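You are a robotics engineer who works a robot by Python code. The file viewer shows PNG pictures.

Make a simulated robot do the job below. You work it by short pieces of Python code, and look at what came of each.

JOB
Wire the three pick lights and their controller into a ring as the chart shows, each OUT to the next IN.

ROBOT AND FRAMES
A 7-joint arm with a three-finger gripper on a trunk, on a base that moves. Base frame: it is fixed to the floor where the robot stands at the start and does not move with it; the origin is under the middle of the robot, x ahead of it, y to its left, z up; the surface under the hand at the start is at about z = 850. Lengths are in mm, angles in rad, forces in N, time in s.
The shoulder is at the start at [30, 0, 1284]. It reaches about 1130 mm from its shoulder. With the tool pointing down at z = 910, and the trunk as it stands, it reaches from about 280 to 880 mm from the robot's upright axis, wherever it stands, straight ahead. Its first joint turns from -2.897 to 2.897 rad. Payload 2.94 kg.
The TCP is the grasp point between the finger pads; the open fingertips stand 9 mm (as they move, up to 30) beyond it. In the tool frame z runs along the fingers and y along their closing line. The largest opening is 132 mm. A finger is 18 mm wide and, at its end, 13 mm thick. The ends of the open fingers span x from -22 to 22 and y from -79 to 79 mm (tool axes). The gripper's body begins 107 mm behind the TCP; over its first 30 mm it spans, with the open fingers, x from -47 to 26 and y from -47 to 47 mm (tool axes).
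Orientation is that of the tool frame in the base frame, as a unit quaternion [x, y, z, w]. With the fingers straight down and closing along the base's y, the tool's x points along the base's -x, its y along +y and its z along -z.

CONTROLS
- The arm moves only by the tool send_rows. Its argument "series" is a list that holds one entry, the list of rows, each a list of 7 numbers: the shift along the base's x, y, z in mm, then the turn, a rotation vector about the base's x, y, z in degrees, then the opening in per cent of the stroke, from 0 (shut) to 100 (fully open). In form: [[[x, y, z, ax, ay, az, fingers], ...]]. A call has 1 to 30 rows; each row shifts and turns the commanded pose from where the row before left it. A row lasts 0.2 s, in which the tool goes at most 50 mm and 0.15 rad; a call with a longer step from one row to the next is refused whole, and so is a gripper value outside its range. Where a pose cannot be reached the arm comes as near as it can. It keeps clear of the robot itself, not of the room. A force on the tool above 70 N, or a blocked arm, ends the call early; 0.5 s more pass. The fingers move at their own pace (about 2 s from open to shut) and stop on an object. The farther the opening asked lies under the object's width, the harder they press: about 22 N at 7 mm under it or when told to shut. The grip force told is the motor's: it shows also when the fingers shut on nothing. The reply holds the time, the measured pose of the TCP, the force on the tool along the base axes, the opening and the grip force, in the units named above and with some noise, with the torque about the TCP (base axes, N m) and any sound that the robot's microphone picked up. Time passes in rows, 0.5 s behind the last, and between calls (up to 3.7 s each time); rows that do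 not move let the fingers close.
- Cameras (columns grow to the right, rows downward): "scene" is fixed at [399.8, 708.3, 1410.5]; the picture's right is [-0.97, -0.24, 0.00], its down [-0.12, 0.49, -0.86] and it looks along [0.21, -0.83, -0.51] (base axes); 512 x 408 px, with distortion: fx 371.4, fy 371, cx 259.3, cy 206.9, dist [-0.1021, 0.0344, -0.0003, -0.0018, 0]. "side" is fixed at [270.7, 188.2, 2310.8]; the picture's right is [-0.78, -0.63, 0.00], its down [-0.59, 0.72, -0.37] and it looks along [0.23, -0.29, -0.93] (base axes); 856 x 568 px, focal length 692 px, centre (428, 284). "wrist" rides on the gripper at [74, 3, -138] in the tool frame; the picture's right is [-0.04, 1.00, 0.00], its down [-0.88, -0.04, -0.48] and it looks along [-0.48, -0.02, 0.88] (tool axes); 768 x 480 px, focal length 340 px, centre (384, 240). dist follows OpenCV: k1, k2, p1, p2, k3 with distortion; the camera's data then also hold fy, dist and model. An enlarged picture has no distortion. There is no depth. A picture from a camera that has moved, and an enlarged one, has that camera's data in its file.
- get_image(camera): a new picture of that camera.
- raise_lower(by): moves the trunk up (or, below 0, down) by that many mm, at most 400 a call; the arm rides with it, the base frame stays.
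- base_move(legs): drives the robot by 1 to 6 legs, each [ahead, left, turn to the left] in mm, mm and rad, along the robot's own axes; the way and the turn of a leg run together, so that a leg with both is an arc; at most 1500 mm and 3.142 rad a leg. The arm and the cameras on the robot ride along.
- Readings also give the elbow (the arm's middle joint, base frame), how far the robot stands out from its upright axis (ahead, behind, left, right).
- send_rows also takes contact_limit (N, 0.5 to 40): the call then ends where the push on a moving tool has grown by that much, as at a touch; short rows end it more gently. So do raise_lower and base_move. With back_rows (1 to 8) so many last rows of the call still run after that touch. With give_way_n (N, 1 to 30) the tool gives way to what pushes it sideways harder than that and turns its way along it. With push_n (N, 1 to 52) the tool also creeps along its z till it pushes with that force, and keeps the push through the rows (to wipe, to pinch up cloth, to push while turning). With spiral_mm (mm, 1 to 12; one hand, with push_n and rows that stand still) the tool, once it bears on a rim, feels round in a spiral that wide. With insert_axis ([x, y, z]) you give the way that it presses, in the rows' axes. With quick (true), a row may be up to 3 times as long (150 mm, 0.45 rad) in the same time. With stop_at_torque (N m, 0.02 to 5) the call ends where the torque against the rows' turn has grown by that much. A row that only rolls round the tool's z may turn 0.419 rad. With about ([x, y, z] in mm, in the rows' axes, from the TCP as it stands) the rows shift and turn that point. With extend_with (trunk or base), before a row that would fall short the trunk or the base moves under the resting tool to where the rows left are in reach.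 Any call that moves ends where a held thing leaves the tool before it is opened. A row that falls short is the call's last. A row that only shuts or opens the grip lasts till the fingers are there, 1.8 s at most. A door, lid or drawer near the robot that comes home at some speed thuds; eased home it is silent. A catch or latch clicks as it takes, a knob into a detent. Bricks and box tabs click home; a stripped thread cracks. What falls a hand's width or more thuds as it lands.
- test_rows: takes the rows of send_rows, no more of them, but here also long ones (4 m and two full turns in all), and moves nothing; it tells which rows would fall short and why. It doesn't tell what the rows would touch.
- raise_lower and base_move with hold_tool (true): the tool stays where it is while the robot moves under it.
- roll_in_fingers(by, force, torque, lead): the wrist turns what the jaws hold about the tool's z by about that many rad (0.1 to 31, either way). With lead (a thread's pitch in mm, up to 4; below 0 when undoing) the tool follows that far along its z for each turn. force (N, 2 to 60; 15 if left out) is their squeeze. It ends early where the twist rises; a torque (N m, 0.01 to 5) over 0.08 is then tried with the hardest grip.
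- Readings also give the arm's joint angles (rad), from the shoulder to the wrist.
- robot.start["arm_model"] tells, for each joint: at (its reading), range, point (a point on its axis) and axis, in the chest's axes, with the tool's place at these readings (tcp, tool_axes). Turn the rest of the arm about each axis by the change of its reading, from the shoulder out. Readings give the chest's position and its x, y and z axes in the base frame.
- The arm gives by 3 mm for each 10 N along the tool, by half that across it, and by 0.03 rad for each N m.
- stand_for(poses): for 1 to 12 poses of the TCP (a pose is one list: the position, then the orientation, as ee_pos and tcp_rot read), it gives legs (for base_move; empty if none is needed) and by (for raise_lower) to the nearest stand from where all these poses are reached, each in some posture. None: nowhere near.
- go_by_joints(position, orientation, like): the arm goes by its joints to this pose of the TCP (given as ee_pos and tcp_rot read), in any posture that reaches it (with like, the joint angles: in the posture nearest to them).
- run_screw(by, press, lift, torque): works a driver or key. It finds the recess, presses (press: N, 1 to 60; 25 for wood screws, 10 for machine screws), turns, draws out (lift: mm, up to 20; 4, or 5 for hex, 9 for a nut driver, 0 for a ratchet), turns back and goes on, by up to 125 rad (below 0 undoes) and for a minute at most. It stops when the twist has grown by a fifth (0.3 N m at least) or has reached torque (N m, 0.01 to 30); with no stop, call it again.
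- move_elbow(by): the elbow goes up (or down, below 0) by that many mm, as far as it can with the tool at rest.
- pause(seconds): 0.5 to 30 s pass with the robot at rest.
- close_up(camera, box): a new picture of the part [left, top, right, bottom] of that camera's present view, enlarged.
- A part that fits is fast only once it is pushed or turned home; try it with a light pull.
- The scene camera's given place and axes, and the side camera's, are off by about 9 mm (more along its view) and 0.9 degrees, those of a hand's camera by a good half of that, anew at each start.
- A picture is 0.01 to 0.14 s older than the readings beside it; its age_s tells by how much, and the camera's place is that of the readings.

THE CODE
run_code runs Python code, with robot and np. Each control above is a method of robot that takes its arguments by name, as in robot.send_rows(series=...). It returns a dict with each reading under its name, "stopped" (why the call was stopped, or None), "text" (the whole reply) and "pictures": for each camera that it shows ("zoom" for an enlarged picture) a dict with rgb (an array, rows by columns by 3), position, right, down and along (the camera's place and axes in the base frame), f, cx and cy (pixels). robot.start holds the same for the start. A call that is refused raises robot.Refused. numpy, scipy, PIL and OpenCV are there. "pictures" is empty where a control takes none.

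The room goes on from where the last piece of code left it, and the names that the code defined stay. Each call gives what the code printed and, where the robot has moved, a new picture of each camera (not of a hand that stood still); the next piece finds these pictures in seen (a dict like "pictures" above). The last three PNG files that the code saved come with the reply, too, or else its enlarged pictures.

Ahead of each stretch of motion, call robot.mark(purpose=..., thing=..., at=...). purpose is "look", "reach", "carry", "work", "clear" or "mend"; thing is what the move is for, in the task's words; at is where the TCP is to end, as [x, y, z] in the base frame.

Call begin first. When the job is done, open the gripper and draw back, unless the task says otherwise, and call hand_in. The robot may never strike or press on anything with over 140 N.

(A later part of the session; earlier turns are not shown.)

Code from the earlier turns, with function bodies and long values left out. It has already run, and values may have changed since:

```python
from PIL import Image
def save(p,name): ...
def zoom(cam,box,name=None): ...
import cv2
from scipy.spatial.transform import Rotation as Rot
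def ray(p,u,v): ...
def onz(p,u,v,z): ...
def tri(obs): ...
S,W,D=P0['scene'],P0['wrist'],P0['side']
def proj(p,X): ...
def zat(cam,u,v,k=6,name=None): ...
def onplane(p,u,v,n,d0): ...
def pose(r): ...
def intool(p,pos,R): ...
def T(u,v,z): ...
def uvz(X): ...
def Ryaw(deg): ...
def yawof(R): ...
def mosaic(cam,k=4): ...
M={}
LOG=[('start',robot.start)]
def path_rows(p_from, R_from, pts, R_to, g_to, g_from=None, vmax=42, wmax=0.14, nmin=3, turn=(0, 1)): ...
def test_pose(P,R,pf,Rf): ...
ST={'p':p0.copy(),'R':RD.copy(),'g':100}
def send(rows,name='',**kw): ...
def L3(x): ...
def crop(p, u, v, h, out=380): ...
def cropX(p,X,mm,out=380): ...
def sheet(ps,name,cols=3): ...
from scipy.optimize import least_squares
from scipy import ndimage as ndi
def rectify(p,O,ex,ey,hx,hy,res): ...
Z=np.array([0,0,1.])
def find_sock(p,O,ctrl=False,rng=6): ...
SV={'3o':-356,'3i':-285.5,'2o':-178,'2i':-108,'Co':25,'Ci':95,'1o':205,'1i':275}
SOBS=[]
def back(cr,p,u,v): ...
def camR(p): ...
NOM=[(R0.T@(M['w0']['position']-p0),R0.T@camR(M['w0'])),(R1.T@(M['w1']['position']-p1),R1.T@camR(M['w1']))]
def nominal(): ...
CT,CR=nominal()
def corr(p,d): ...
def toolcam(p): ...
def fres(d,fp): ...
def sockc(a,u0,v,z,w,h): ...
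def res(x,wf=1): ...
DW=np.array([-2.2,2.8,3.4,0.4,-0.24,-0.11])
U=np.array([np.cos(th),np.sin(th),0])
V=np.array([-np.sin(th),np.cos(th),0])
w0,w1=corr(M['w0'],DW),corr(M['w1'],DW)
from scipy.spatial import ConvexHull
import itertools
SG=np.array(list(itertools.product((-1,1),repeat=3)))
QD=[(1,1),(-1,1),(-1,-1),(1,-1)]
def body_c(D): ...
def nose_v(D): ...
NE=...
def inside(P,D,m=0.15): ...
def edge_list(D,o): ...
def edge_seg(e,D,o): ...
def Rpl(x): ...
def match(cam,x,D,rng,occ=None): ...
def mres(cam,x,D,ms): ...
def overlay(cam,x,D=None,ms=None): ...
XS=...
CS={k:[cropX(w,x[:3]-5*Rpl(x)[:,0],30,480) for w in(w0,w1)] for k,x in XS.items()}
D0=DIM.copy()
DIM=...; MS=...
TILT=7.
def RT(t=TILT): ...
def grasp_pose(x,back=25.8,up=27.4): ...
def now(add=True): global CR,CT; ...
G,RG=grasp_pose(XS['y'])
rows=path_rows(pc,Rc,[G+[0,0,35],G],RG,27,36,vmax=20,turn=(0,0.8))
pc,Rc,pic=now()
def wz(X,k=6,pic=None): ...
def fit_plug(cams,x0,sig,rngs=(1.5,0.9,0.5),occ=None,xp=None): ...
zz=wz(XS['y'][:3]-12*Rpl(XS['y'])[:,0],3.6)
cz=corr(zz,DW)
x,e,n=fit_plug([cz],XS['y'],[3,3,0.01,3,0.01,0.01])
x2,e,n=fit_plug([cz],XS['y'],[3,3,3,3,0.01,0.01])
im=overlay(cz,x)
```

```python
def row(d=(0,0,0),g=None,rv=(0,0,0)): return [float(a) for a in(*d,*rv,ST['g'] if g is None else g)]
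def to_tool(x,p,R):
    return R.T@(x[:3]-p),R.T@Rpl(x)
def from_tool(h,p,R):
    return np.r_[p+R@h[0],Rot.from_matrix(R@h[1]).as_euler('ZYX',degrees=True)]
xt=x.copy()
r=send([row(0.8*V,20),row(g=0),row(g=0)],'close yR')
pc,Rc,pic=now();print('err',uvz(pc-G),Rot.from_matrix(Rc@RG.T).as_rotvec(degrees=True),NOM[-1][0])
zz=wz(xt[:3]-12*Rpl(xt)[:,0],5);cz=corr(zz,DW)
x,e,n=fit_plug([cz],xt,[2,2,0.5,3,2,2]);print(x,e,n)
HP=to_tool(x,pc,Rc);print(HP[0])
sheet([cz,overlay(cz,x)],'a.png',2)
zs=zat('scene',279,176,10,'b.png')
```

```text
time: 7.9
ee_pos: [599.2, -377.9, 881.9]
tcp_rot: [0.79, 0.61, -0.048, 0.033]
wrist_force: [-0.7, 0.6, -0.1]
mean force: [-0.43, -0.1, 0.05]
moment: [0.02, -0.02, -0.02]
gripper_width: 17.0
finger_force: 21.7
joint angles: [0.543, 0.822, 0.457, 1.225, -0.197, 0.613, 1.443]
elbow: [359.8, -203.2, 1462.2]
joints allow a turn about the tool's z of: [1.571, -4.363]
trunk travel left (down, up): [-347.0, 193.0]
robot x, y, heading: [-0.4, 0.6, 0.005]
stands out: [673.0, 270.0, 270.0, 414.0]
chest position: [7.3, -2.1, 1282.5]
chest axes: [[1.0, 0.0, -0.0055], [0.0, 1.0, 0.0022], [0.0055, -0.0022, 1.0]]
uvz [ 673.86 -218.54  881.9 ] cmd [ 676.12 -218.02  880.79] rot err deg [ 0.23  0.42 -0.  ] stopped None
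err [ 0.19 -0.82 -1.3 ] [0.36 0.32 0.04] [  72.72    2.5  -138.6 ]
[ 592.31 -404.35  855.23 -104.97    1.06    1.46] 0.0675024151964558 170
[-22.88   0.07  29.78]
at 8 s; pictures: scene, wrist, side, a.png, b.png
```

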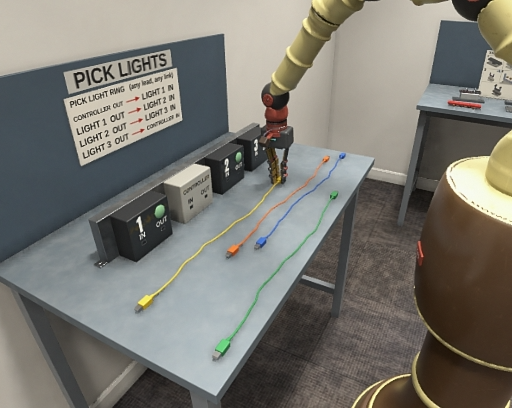

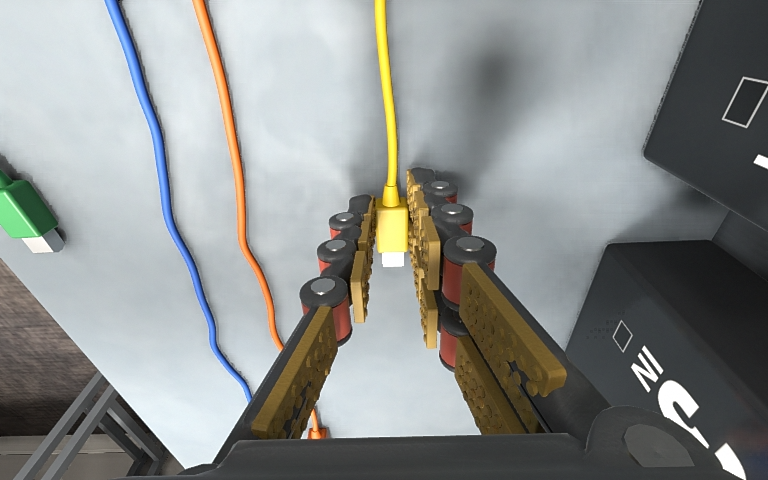

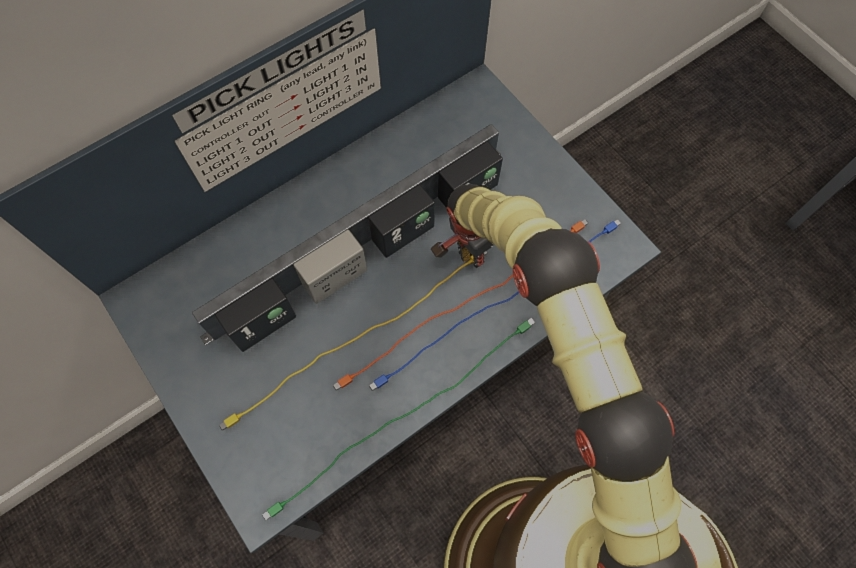

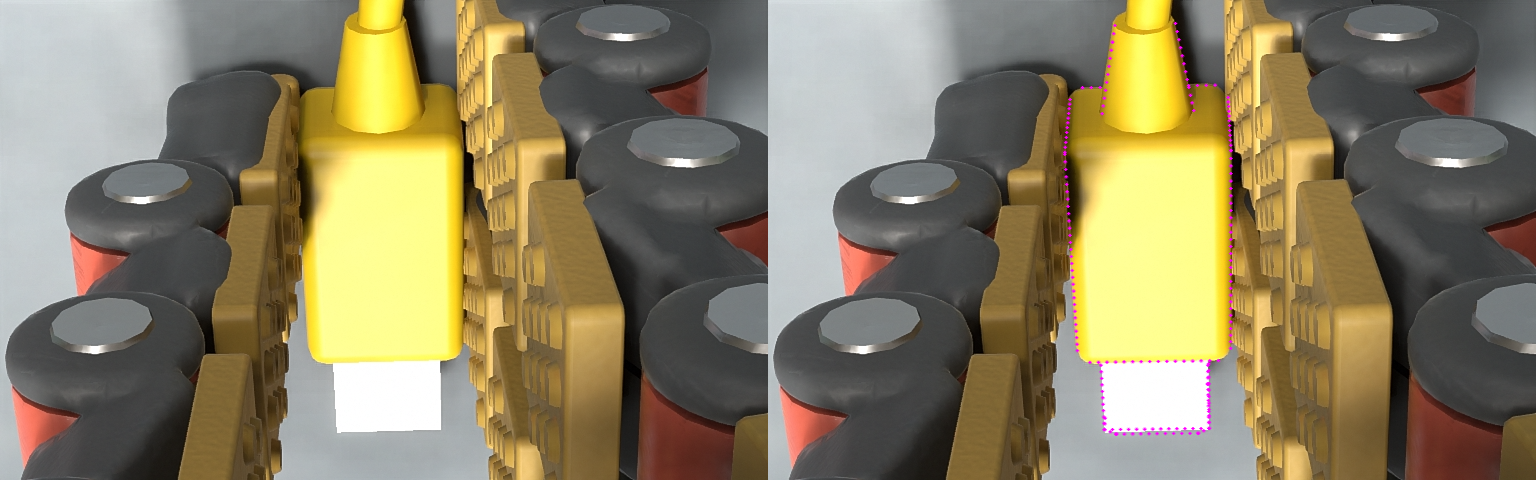

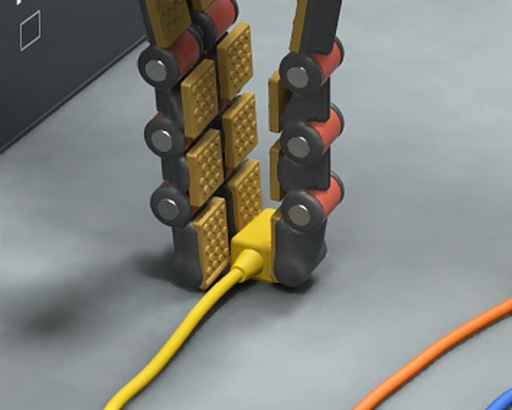

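```python
ZP=855.8;U0=794.7;ZS=888.8;YAW=-14.27
x,e,n=fit_plug([cz],np.r_[x[:2],ZP,x[3],0,0],[2,2,0.01,3,0.01,0.01]);print(x,e,n)
HP=to_tool(x,pc,Rc);print(HP[0]);REF=zz
def sock(k,depth=13): return np.r_[T(U0-13+depth,SV[k],ZS),YAW,0,0]
def tool_for(x,h):
    R=Rpl(x)@h[1].T;return x[:3]-R@h[0],R
G,RG=tool_for(sock('3o',-8),HP)
rows=path_rows(pc,Rc,[pc+[0,0,45],G-60*U+[0,0,5],G],RG,0,vmax=25,turn=(0.05,0.95))
print(len(rows))
robot.mark(purpose='carry',thing='yellow lead to LIGHT 3 OUT',at=L3(G+21*U))
r=send(rows,'carry 3o')
pc,Rc,pic=now();print('err',uvz(pc-G),Rot.from_matrix(Rc@RG.T).as_rotvec(degrees=True),NOM[-1][0])
def look_pre(k):
    global pc,Rc,xh,cz,SX
    pc,Rc,pic=now()
    x0=from_tool(HP,pc,Rc)
    zz=wz(x0[:3]-6*Rpl(x0)[:,0],4);cz=corr(zz,DW);M['pre'+k]=zz
    xh,e,n=fit_plug([cz],x0,[1,1,0.15,3,0.5,0.5])
    xf,e2,n=fit_plug([cz],x0,[3,3,3,5,8,5])
    uv,X,sc,vis=find_sock(cz,T(U0,SV[k],ZS),k[0]=='C',4);SOBS.append(('pre'+k,k,uv));SX=X.mean(0)
    print('pred',uvz(x0[:3]),x0[3:]);print('fit ',uvz(xh[:3]),xh[3:],e);print('free',uvz(xf[:3]),xf[3:],e2)
    print('tip',uvz(xh[:3]+13*Rpl(xh)[:,0]),uvz(xf[:3]+13*Rpl(xf)[:,0]))
    print('socket',sc,uvz(SX),'w',np.linalg.norm(X[0]-X[1]),np.linalg.norm(X[2]-X[3]),'h',np.linalg.norm(X[1]-X[2]),'slope',np.degrees((X[0]-X[1]+X[3]-X[2])[2]/27))
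    im=overlay(cz,xh)
    for q in uv:cv2.circle(im,(int(q[0]),int(q[1])),2,(255,0,0),-1)
    sheet([cz,im],'a.png',2)
    zat('scene',*proj(S,x0[:3]-10*U),8,'b.png')
look_pre('3o')
```

```text
[ 592.27 -404.02  855.8  -105.07    0.      0.  ] 0.08717475431270771 155
[-22.64  -0.05  29.18]
17
time: 11.7
ee_pos: [639.6, -528.8, 915.9]
tcp_rot: [0.124, 0.991, -0.008, 0.059]
wrist_force: [-0.4, 0.7, -0.2]
moment: [0.01, -0.01, 0.0]
gripper_width: 17.0
finger_force: 22.2
joint angles: [0.733, 1.049, 0.267, 0.92, 0.077, 0.794, -0.536]
elbow: [343.0, -280.6, 1412.1]
joints allow a turn about the tool's z of: [3.491, -2.443]
trunk travel left (down, up): [-347.0, 193.0]
robot x, y, heading: [-0.4, 0.6, 0.005]
stands out: [676.0, 270.0, 270.0, 586.0]
chest position: [7.2, -4.5, 1281.2]
chest axes: [[1.0, 0.0, -0.0055], [0.0, 1.0, 0.0035], [0.0055, -0.0035, 1.0]]
uvz [ 750.21 -354.83  915.9 ] cmd [ 749.91 -354.6   913.79] rot err deg [-0.17  0.01 -0.39] stopped None
err [1.95 2.1  0.95] [ 0.22 -0.1  -0.18] [  74.04    2.85 -138.88]
pred [ 775.67 -354.18  889.77] [-14.45  -0.04   0.24]
fit  [ 775.91 -354.33  890.01] [-14.77  -2.88   0.19] 0.09857987524127482
free [ 775.61 -354.33  890.42] [-14.77  -2.88   0.22] 0.10208605718492217
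tip [ 788.9  -354.44  890.66] [ 788.59 -354.44  891.07]
socket 0.73618656 [ 794.7  -354.96  890.51] w 13.44828683304777 13.393448801200677 h 9.613820896918341 slope -0.2623715556996213
at 12 s; pictures: scene, wrist, side, a.png, b.png
```

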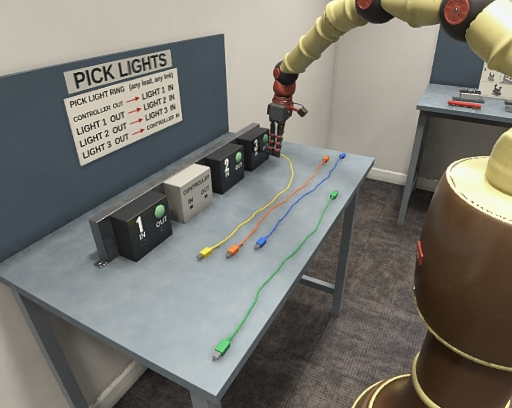

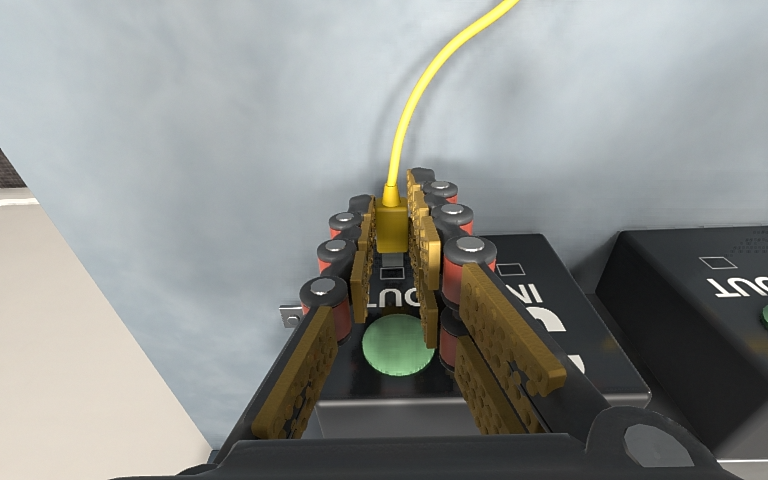

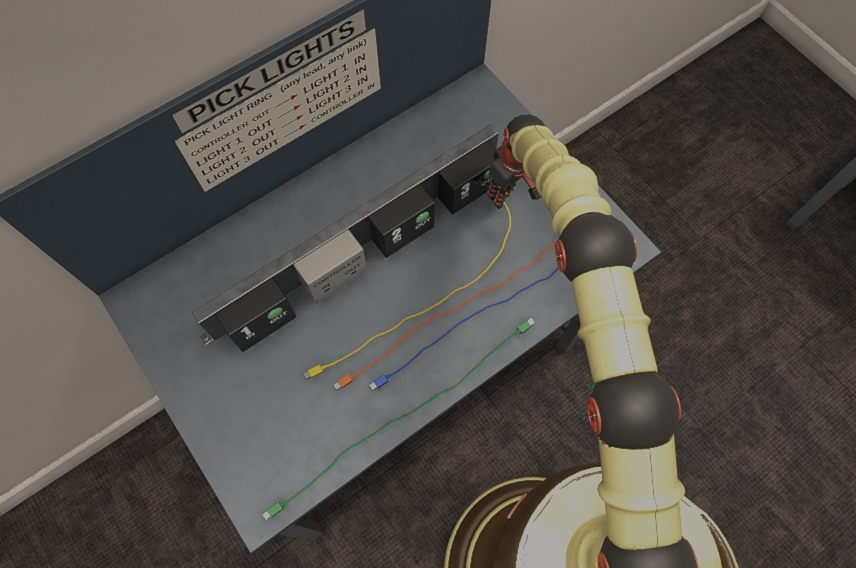

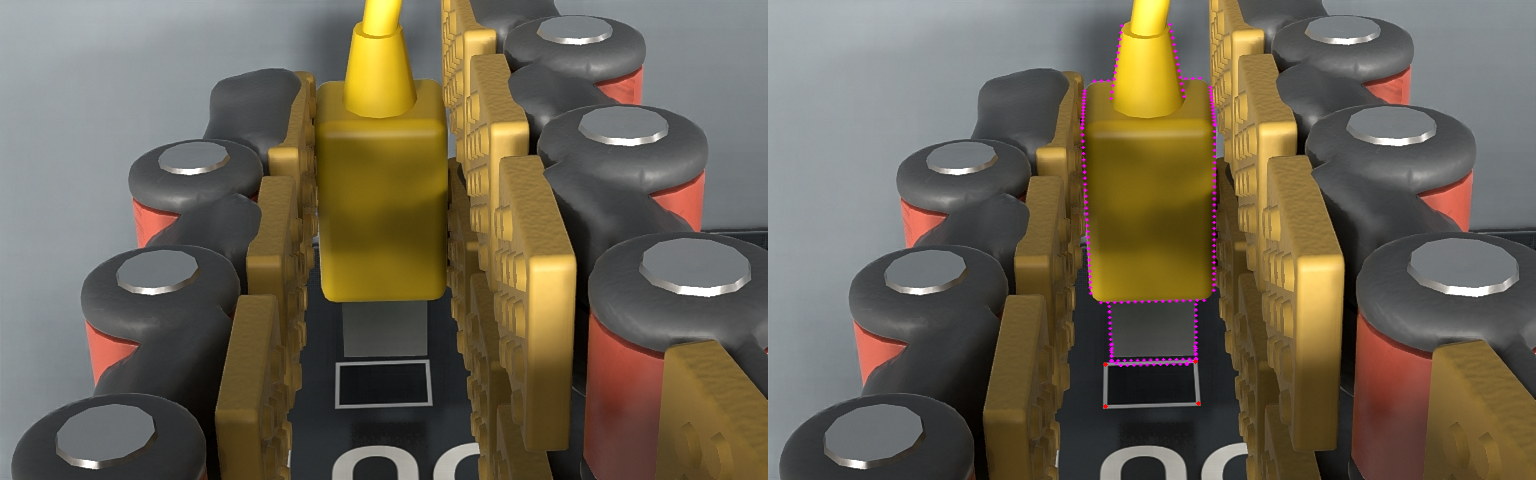

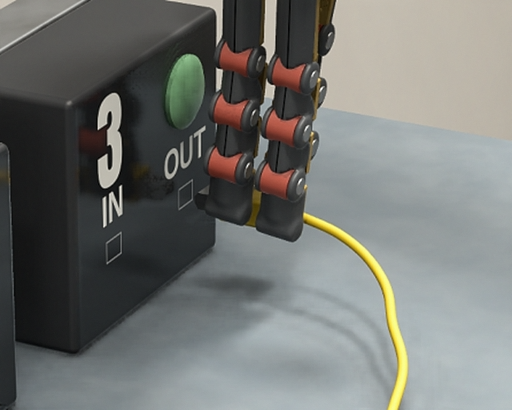

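```python
for k in('3i','2o'):
    z_=wz(T(U0,SV[k],ZS),4);M['pre3o_'+k]=z_
    uv,X,sc,vis=find_sock(corr(z_,DW),T(U0,SV[k],ZS),False,5);SOBS.append(('pre3o_'+k,k,uv));print(k,sc,uvz(X.mean(0)))
OFF={'3o':0,'3i':70,'2o':190,'2i':260,'Co':380,'Ci':450,'1o':570,'1i':640}
def pid(p): return tuple(np.round(p['position'],1))
def wshift(p,e):
    # pose error about the TCP: shift (base axes) and turn
    q=dict(p);Rr=Rot.from_rotvec(e[3:6],degrees=True).as_matrix();c0=p['position']-camR(p)@CR.T@CT
    q['position']=c0+e[:3]+Rr@(p['position']-c0)
    for k in('right','down','along'):q[k]=Rr@p[k]
    return q
def withpose(cr,p):
    q=dict(cr)
    for k in('position','right','down','along'):q[k]=p[k]
    return q
PLOBS=[(k,m,CS[k][i],MS[k][i]) for k in XS for i,m in enumerate(('w0','w1'))]
c2=corr(M['w2p'],DW);PLOBS.append(('y','w2p',c2,match(c2,xt,DIM,0.5)))
def bundle():
    ids=sorted({pid(M[o[0]]) for o in SOBS});n=len(ids)
    def f(y):
        d=y[:6];a,u0,v0,z,w,h,e,zp=y[6:14];Dm=y[14:26];pl=dict(zip(XS,y[26:35].reshape(3,3)));E=dict(zip(ids,y[35:].reshape(n,6)))
        cam=lambda m:wshift(corr(M[m],d),E[pid(M[m])])
        out=[(d[:3]-[-2.3,2.5,3.8])/[2,2,2],d[3:]/0.5,(Dm-D0)/1.5,(y[35:].reshape(n,6)/[.5,.5,.5,.1,.1,.1]).ravel()]
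        for m,k,uv in SOBS:
            ee=e if k[0]=='C' else 0
            out.append((proj(cam(m),sockc(a,u0,v0+OFF[k],z,w-ee,h-ee))-uv).ravel()/0.5)
        for k,m,cr,ms in PLOBS:
            out.append(mres(withpose(cr,cam(m)),np.r_[pl[k][:2],zp,pl[k][2],0,0],Dm,ms)/(0.7 if m=='w0' else 0.35))
        return np.concatenate(out)
    s=least_squares(f,np.r_[DW,YAW,U0,SV['3o'],ZS,13.6,9.7,1,ZP,DIM,np.concatenate([XS[k][[0,1,3]] for k in XS]),np.zeros(6*n)],loss='soft_l1',f_scale=2)
    sd=np.sqrt(np.diag(np.linalg.pinv(s.jac.T@s.jac)));y=s.x
    print('d',y[:6],sd[:6]);print(y[6:14],sd[6:14]);print(y[14:26])
    for i,e in zip(ids,y[35:].reshape(n,6)):print(np.array(i),uvz(e[:3]),e[3:])
    return y
y=bundle()
# compare plug in hand with the picture at the grasp
def reproj(src,dst):
    s=dst['f']/src['f'];A=np.array([[s,0,dst['cx']-0.5-(src['cx']-0.5)*s],[0,s,dst['cy']-0.5-(src['cy']-0.5)*s]])
    return cv2.warpAffine(np.asarray(src['rgb']),A,dst['rgb'].shape[1::-1],flags=cv2.INTER_CUBIC)
def cmp(ref,cur,x0,name='c.png'):
    cc=cropX(cur,x0[:3]-10*Rpl(x0)[:,0],30,800);a=reproj(ref,cc)
    ed=cv2.Canny(cv2.GaussianBlur(a,(0,0),1.5),30,70)>0
    im=np.clip((cc['rgb']/255.)**0.7*255,0,255).astype(np.uint8);im[ed]=(255,0,255);Image.fromarray(im).save(name)
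cmp(REF,cz,from_tool(HP,pc,Rc))
```

```text
3i 0.7305636 [ 794.7  -286.04  890.37]
2o 0.82573676 [ 794.7  -167.56  890.11]
d [-3.07  1.83  2.02  0.4  -0.17 -0.25] [0.53 1.11 1.73 0.06 0.08 0.11]
[ -14.11  793.99 -357.88  888.49   13.67    9.84    0.95  855.65] [0.11 0.74 1.4  2.04 0.02 0.03 0.13 2.05]
[27.8  16.85 13.86  1.72 12.9  11.94  7.99  1.69  1.33  4.66  3.02 10.04]
[ 220.3 -438.7 1342.9] [0.15 0.03 0.35] [ 0.03 -0.02  0.05]
[ 553.1 -503.7 1045. ] [-0.19 -0.07 -0.07] [ 0.03  0.01 -0.09]
[ 615.8 -304.3 1085.8] [ 0.14 -0.41 -0.18] [ 0.02  0.08 -0.  ]
[ 624.5 -293.5 1011.2] [-0.11  0.46 -0.09] [ 0.   -0.02  0.05]
at 12 s; pictures: c.png
```

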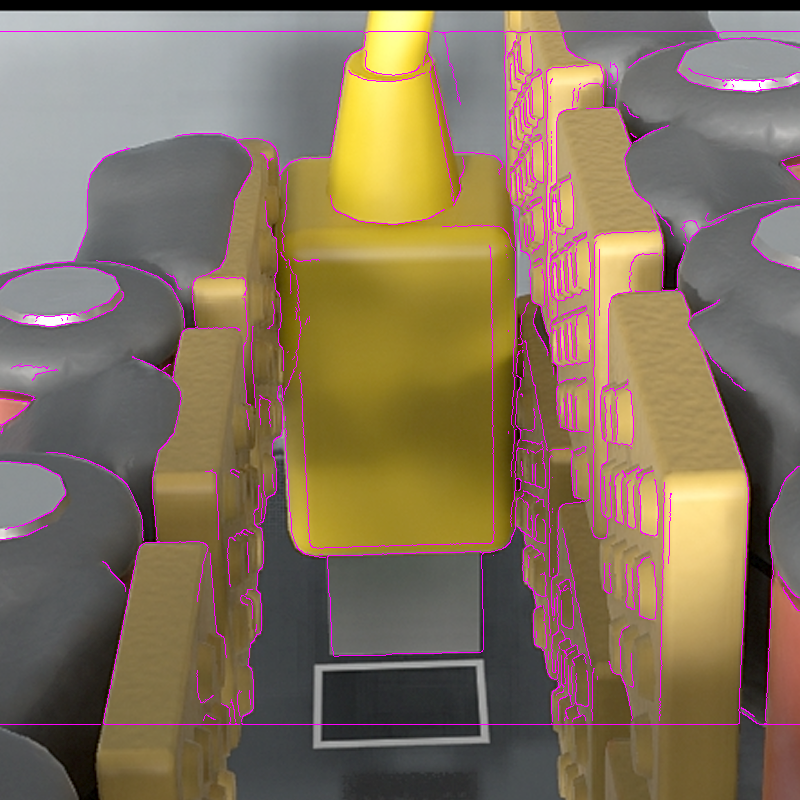

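```python
def adopt(y):
    global DW,YAW,U0,ZS,ZP,U,V,DIM
    DW=y[:6].copy();YAW,U0,v0,ZS=y[6:10];ZP=ZS-32.95
    th=np.radians(YAW);U=np.array([np.cos(th),np.sin(th),0]);V=np.array([-np.sin(th),np.cos(th),0])
    for k in OFF:SV[k]=v0+OFF[k]
    DIM=y[14:26].copy()
adopt(y)
def tool_of(pic):
    R=camR(pic)@CR.T;return pic['position']-R@CT,R
x,e,n=fit_plug([corr(REF,DW)],np.r_[x[:2],ZP,x[3],0,0],[2,2,0.01,3,0.01,0.01]);print(x,e,n)
HP=to_tool(x,*tool_of(REF));print(HP[0],Rot.from_matrix(RT()@HP[1]).as_euler('ZYX',degrees=True))
xh=from_tool(HP,pc,Rc);print('plug',uvz(xh[:3]),xh[3:],'tip',uvz(xh[:3]+13*Rpl(xh)[:,0]))
uv,X,sc,vis=find_sock(corr(M['pre3o'],DW),T(U0,SV['3o'],ZS),False,4);print(uvz(X.mean(0)),U0,SV['3o'],ZS)
print(np.array([n[0] for n in NOM]),CT)
```

```text
[ 591.99 -402.89  855.54 -104.88    0.      0.  ] 0.08509838496458429 163
[-21.59  -0.61  29.32] [-0.21 -0.26  0.4 ]
plug [ 773.63 -356.95  889.51] [-14.26  -0.04   0.24] tip [ 786.63 -356.98  889.52]
[ 793.99 -357.74  888.81] 793.985449421737 -357.8777059182261 888.4925633118028
[[  74.08    2.2  -138.55]
 [  73.32    2.39 -138.64]
 [  72.66    3.07 -138.66]
 [  72.72    2.5  -138.6 ]
 [  74.04    2.85 -138.88]] [  73.7     2.29 -138.6 ]
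at 12 s; pictures: none, as the robot has not moved
```

```python
robot.mark(purpose='work',thing='push yellow plug into LIGHT 3 OUT',at=L3(pc+20.4*U))
cv_=-0.8*V-0.85*Z
rows=[row(2*U+cv_/2),row(2.5*U+cv_/2)]+[row(2*U)]*7+[row(1.3*U)]*3
r=send(rows,'insert 3o',contact_limit=18)
def look_in(k):
    global pc,Rc,cz
    pc,Rc,pic=now();x0=from_tool(HP,pc,Rc)
    print('plug by hand',uvz(x0[:3])-[U0,SV[k],ZS],x0[3:])
    zz=wz(x0[:3]-8*Rpl(x0)[:,0],4);cz=corr(zz,DW)
    cmp(REF,cz,x0,'a.png')
    a=zat('scene',*proj(S,x0[:3]-10*U),10);b=zat('side',*proj(D,x0[:3]-10*U),14);sheet([a,b],'b.png',2)
look_in('3o')
```

```text
time: 14.4
ee_pos: [656.0, -533.3, 915.2]
tcp_rot: [0.123, 0.991, -0.004, 0.055]
wrist_force: [-10.9, 3.8, 4.9]
moment: [0.05, 0.14, 0.0]
gripper_width: 17.0
finger_force: 21.7
joint angles: [0.724, 1.127, 0.222, 0.833, 0.075, 0.862, -0.524]
elbow: [352.0, -283.8, 1390.1]
joints allow a turn about the tool's z of: [3.491, -2.443]
trunk travel left (down, up): [-347.0, 193.0]
robot x, y, heading: [-0.5, 0.6, 0.005]
stands out: [692.0, 270.0, 270.0, 593.0]
chest position: [5.0, -3.3, 1282.8]
chest axes: [[1.0, -0.0001, -0.0035], [0.0001, 1.0, 0.0026], [0.0035, -0.0026, 1.0]]
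uvz [ 766.2  -357.33  915.2 ] cmd [ 771.3  -357.54  912.94] rot err deg [ 0.33  0.41 -0.25] stopped None
plug by hand [-3.15  0.93  0.59] [-14.22   0.47   0.68]
at 14 s; pictures: scene, wrist, side, a.png, b.png
```

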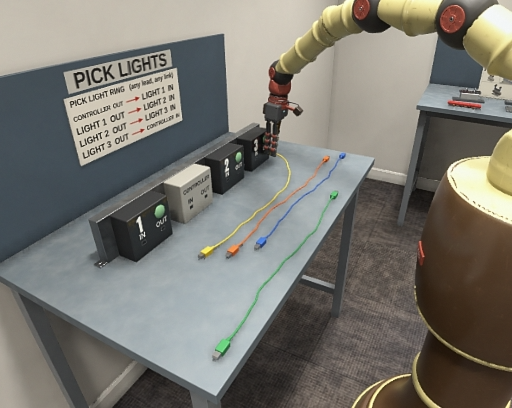

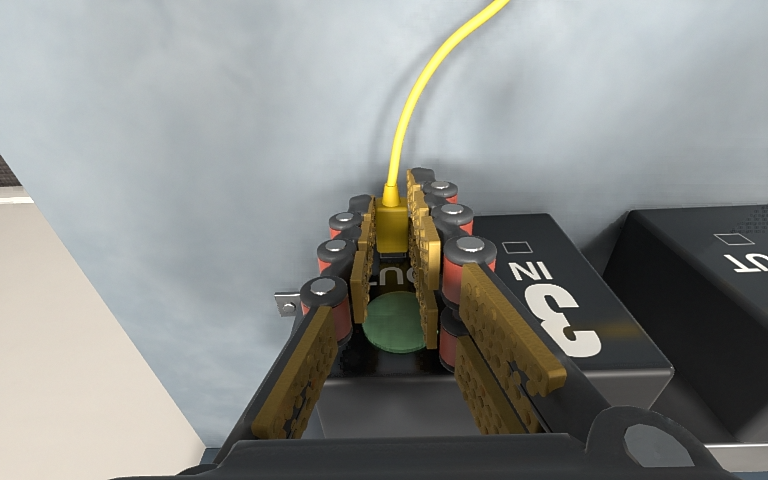

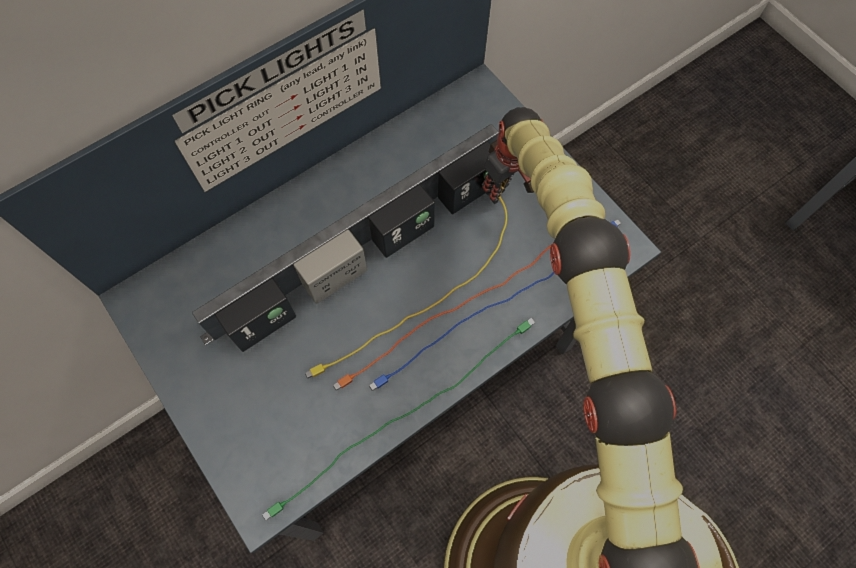

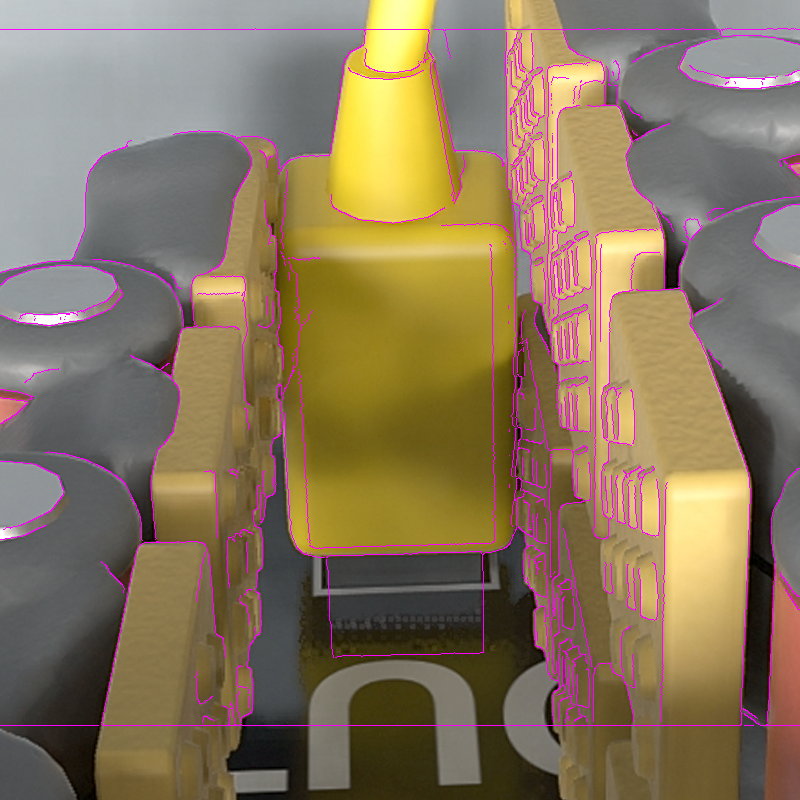

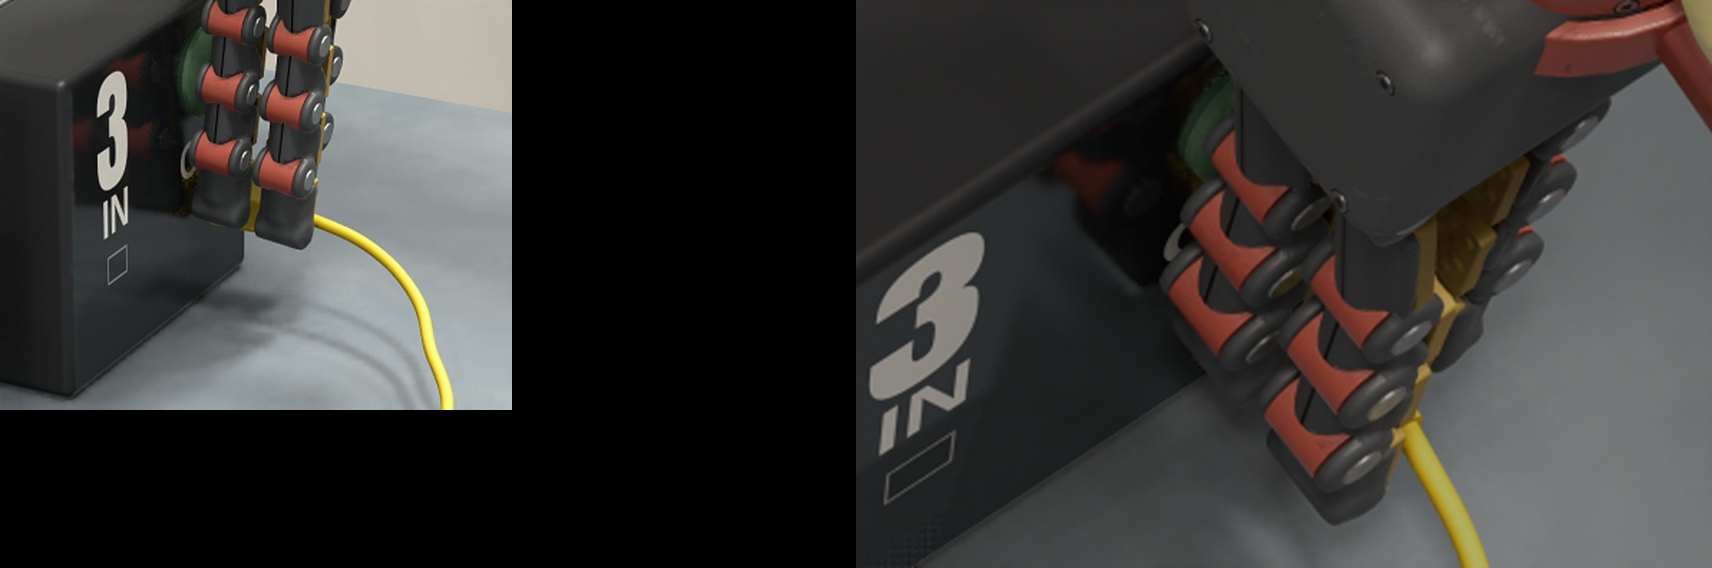

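```python
rows=[row(1.2*U+0.4*Z)]*2+[row(1.2*U)]*3+[row()]*2
r=send(rows,'seat 3o',contact_limit=15)
look_in('3o')
```

```text
time: 16.0
ee_pos: [660.7, -534.8, 915.9]
tcp_rot: [0.122, 0.991, -0.004, 0.052]
wrist_force: [-15.2, 2.3, 3.1]
mean force: [-15.59, 2.51, 3.47]
moment: [0.06, 0.28, 0.05]
gripper_width: 17.0
finger_force: 22.0
joint angles: [0.719, 1.15, 0.206, 0.806, 0.066, 0.883, -0.513]
elbow: [352.6, -283.7, 1384.9]
joints allow a turn about the tool's z of: [3.491, -2.443]
trunk travel left (down, up): [-347.0, 193.0]
robot x, y, heading: [-0.5, 0.6, 0.005]
stands out: [698.0, 270.0, 270.0, 593.0]
chest position: [3.7, -3.2, 1281.2]
chest axes: [[1.0, -0.0003, -0.0027], [0.0003, 1.0, 0.0028], [0.0027, -0.0028, 1.0]]
heard: snap
uvz [ 771.12 -357.64  915.9 ] cmd [ 777.3  -357.54  913.74] rot err deg [ 0.37  0.75 -0.14] stopped None
plug by hand [ 0.52 -0.18 -0.37] [-14.12   0.7    0.64]
at 16 s; pictures: scene, wrist, side, a.png, b.png
```

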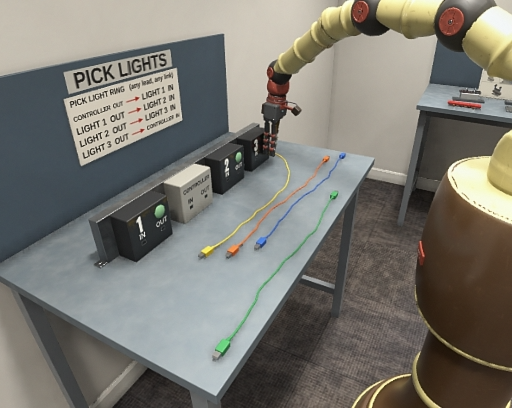

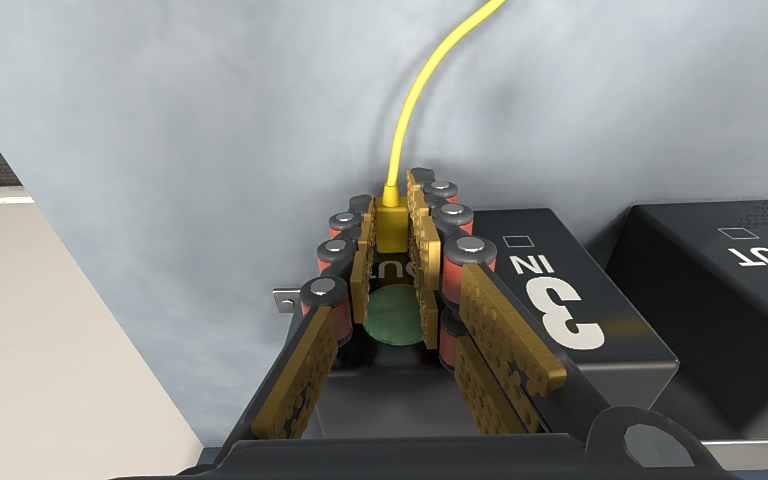

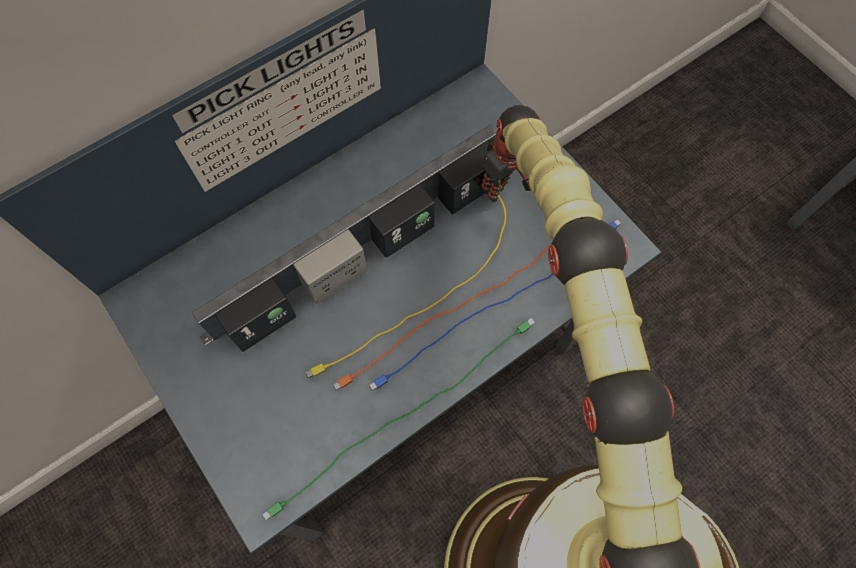

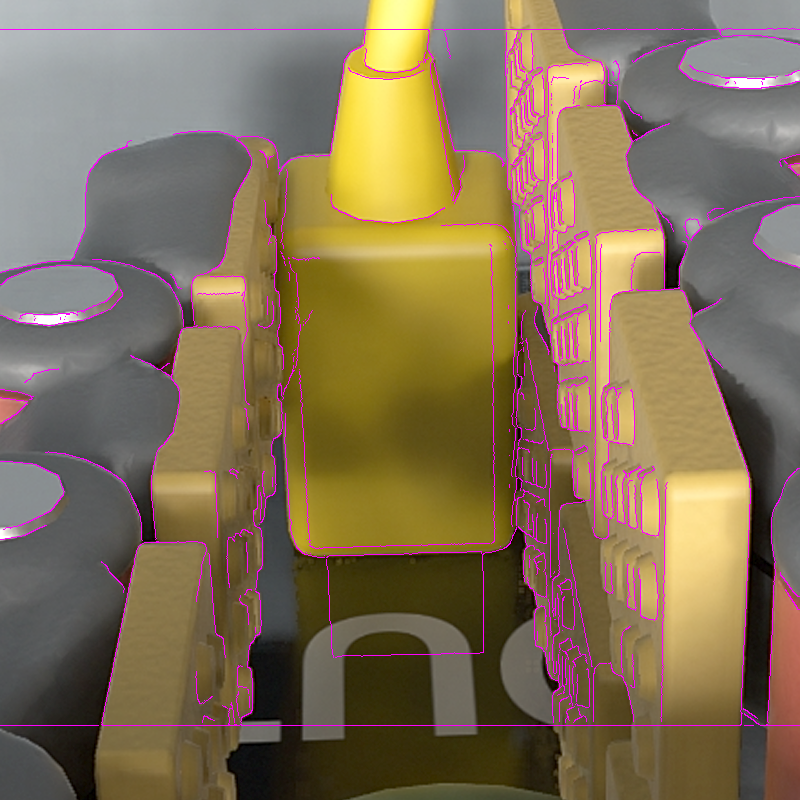

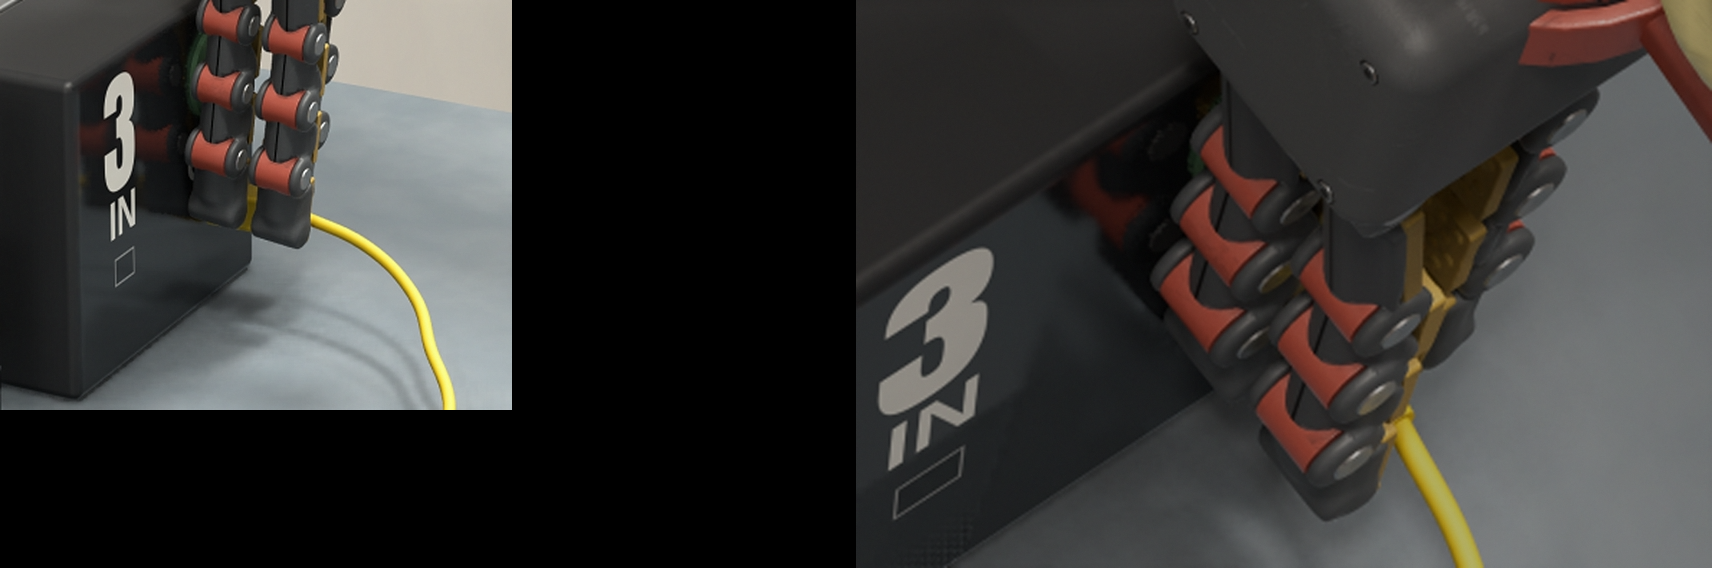

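```python
def tug(k,d):
    robot.mark(purpose='work',thing='light pull on the plug in '+NAME[k],at=L3(pc-0.5*U))
    r=send([row(-d/3*U)]*3+[row()]*2,'tug '+k)
    print('force uvz',uvz(r.get('mean force',r['wrist_force'])),uvz(r['wrist_force']))
    return r
NAME={'3o':'LIGHT 3 OUT','3i':'LIGHT 3 IN','2o':'LIGHT 2 OUT','2i':'LIGHT 2 IN','Co':'CONTROLLER OUT','Ci':'CONTROLLER IN','1o':'LIGHT 1 OUT','1i':'LIGHT 1 IN'}
r=tug('3o',8.0)
look_in('3o')
zd=zat('side',325,375,6,'c.png')
```

```text
time: 17.1
ee_pos: [660.3, -534.7, 915.5]
tcp_rot: [0.122, 0.991, -0.006, 0.058]
wrist_force: [1.2, -0.4, -1.7]
mean force: [-0.07, -0.71, -1.51]
moment: [0.05, 0.05, 0.02]
gripper_width: 17.0
finger_force: 21.8
joint angles: [0.724, 1.117, 0.227, 0.841, 0.079, 0.848, -0.527]
elbow: [351.4, -285.0, 1393.4]
joints allow a turn about the tool's z of: [3.491, -2.443]
trunk travel left (down, up): [-347.0, 193.0]
robot x, y, heading: [-0.2, 0.6, 0.005]
stands out: [695.0, 270.0, 270.0, 593.0]
chest position: [7.3, -5.3, 1282.0]
chest axes: [[1.0, 0.0004, -0.0061], [-0.0004, 1.0, 0.0039], [0.0061, -0.0039, 1.0]]
uvz [ 770.71 -357.64  915.5 ] cmd [ 769.3  -357.54  913.74] rot err deg [ 0.06  0.09 -0.15] stopped None
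force uvz [ 0.11 -0.71 -1.51] [ 1.26 -0.1  -1.7 ]
plug by hand [-0.16  1.69 -1.15] [-14.16   0.04   0.57]
at 17 s; pictures: scene, wrist, side, a.png, b.png, c.png
```

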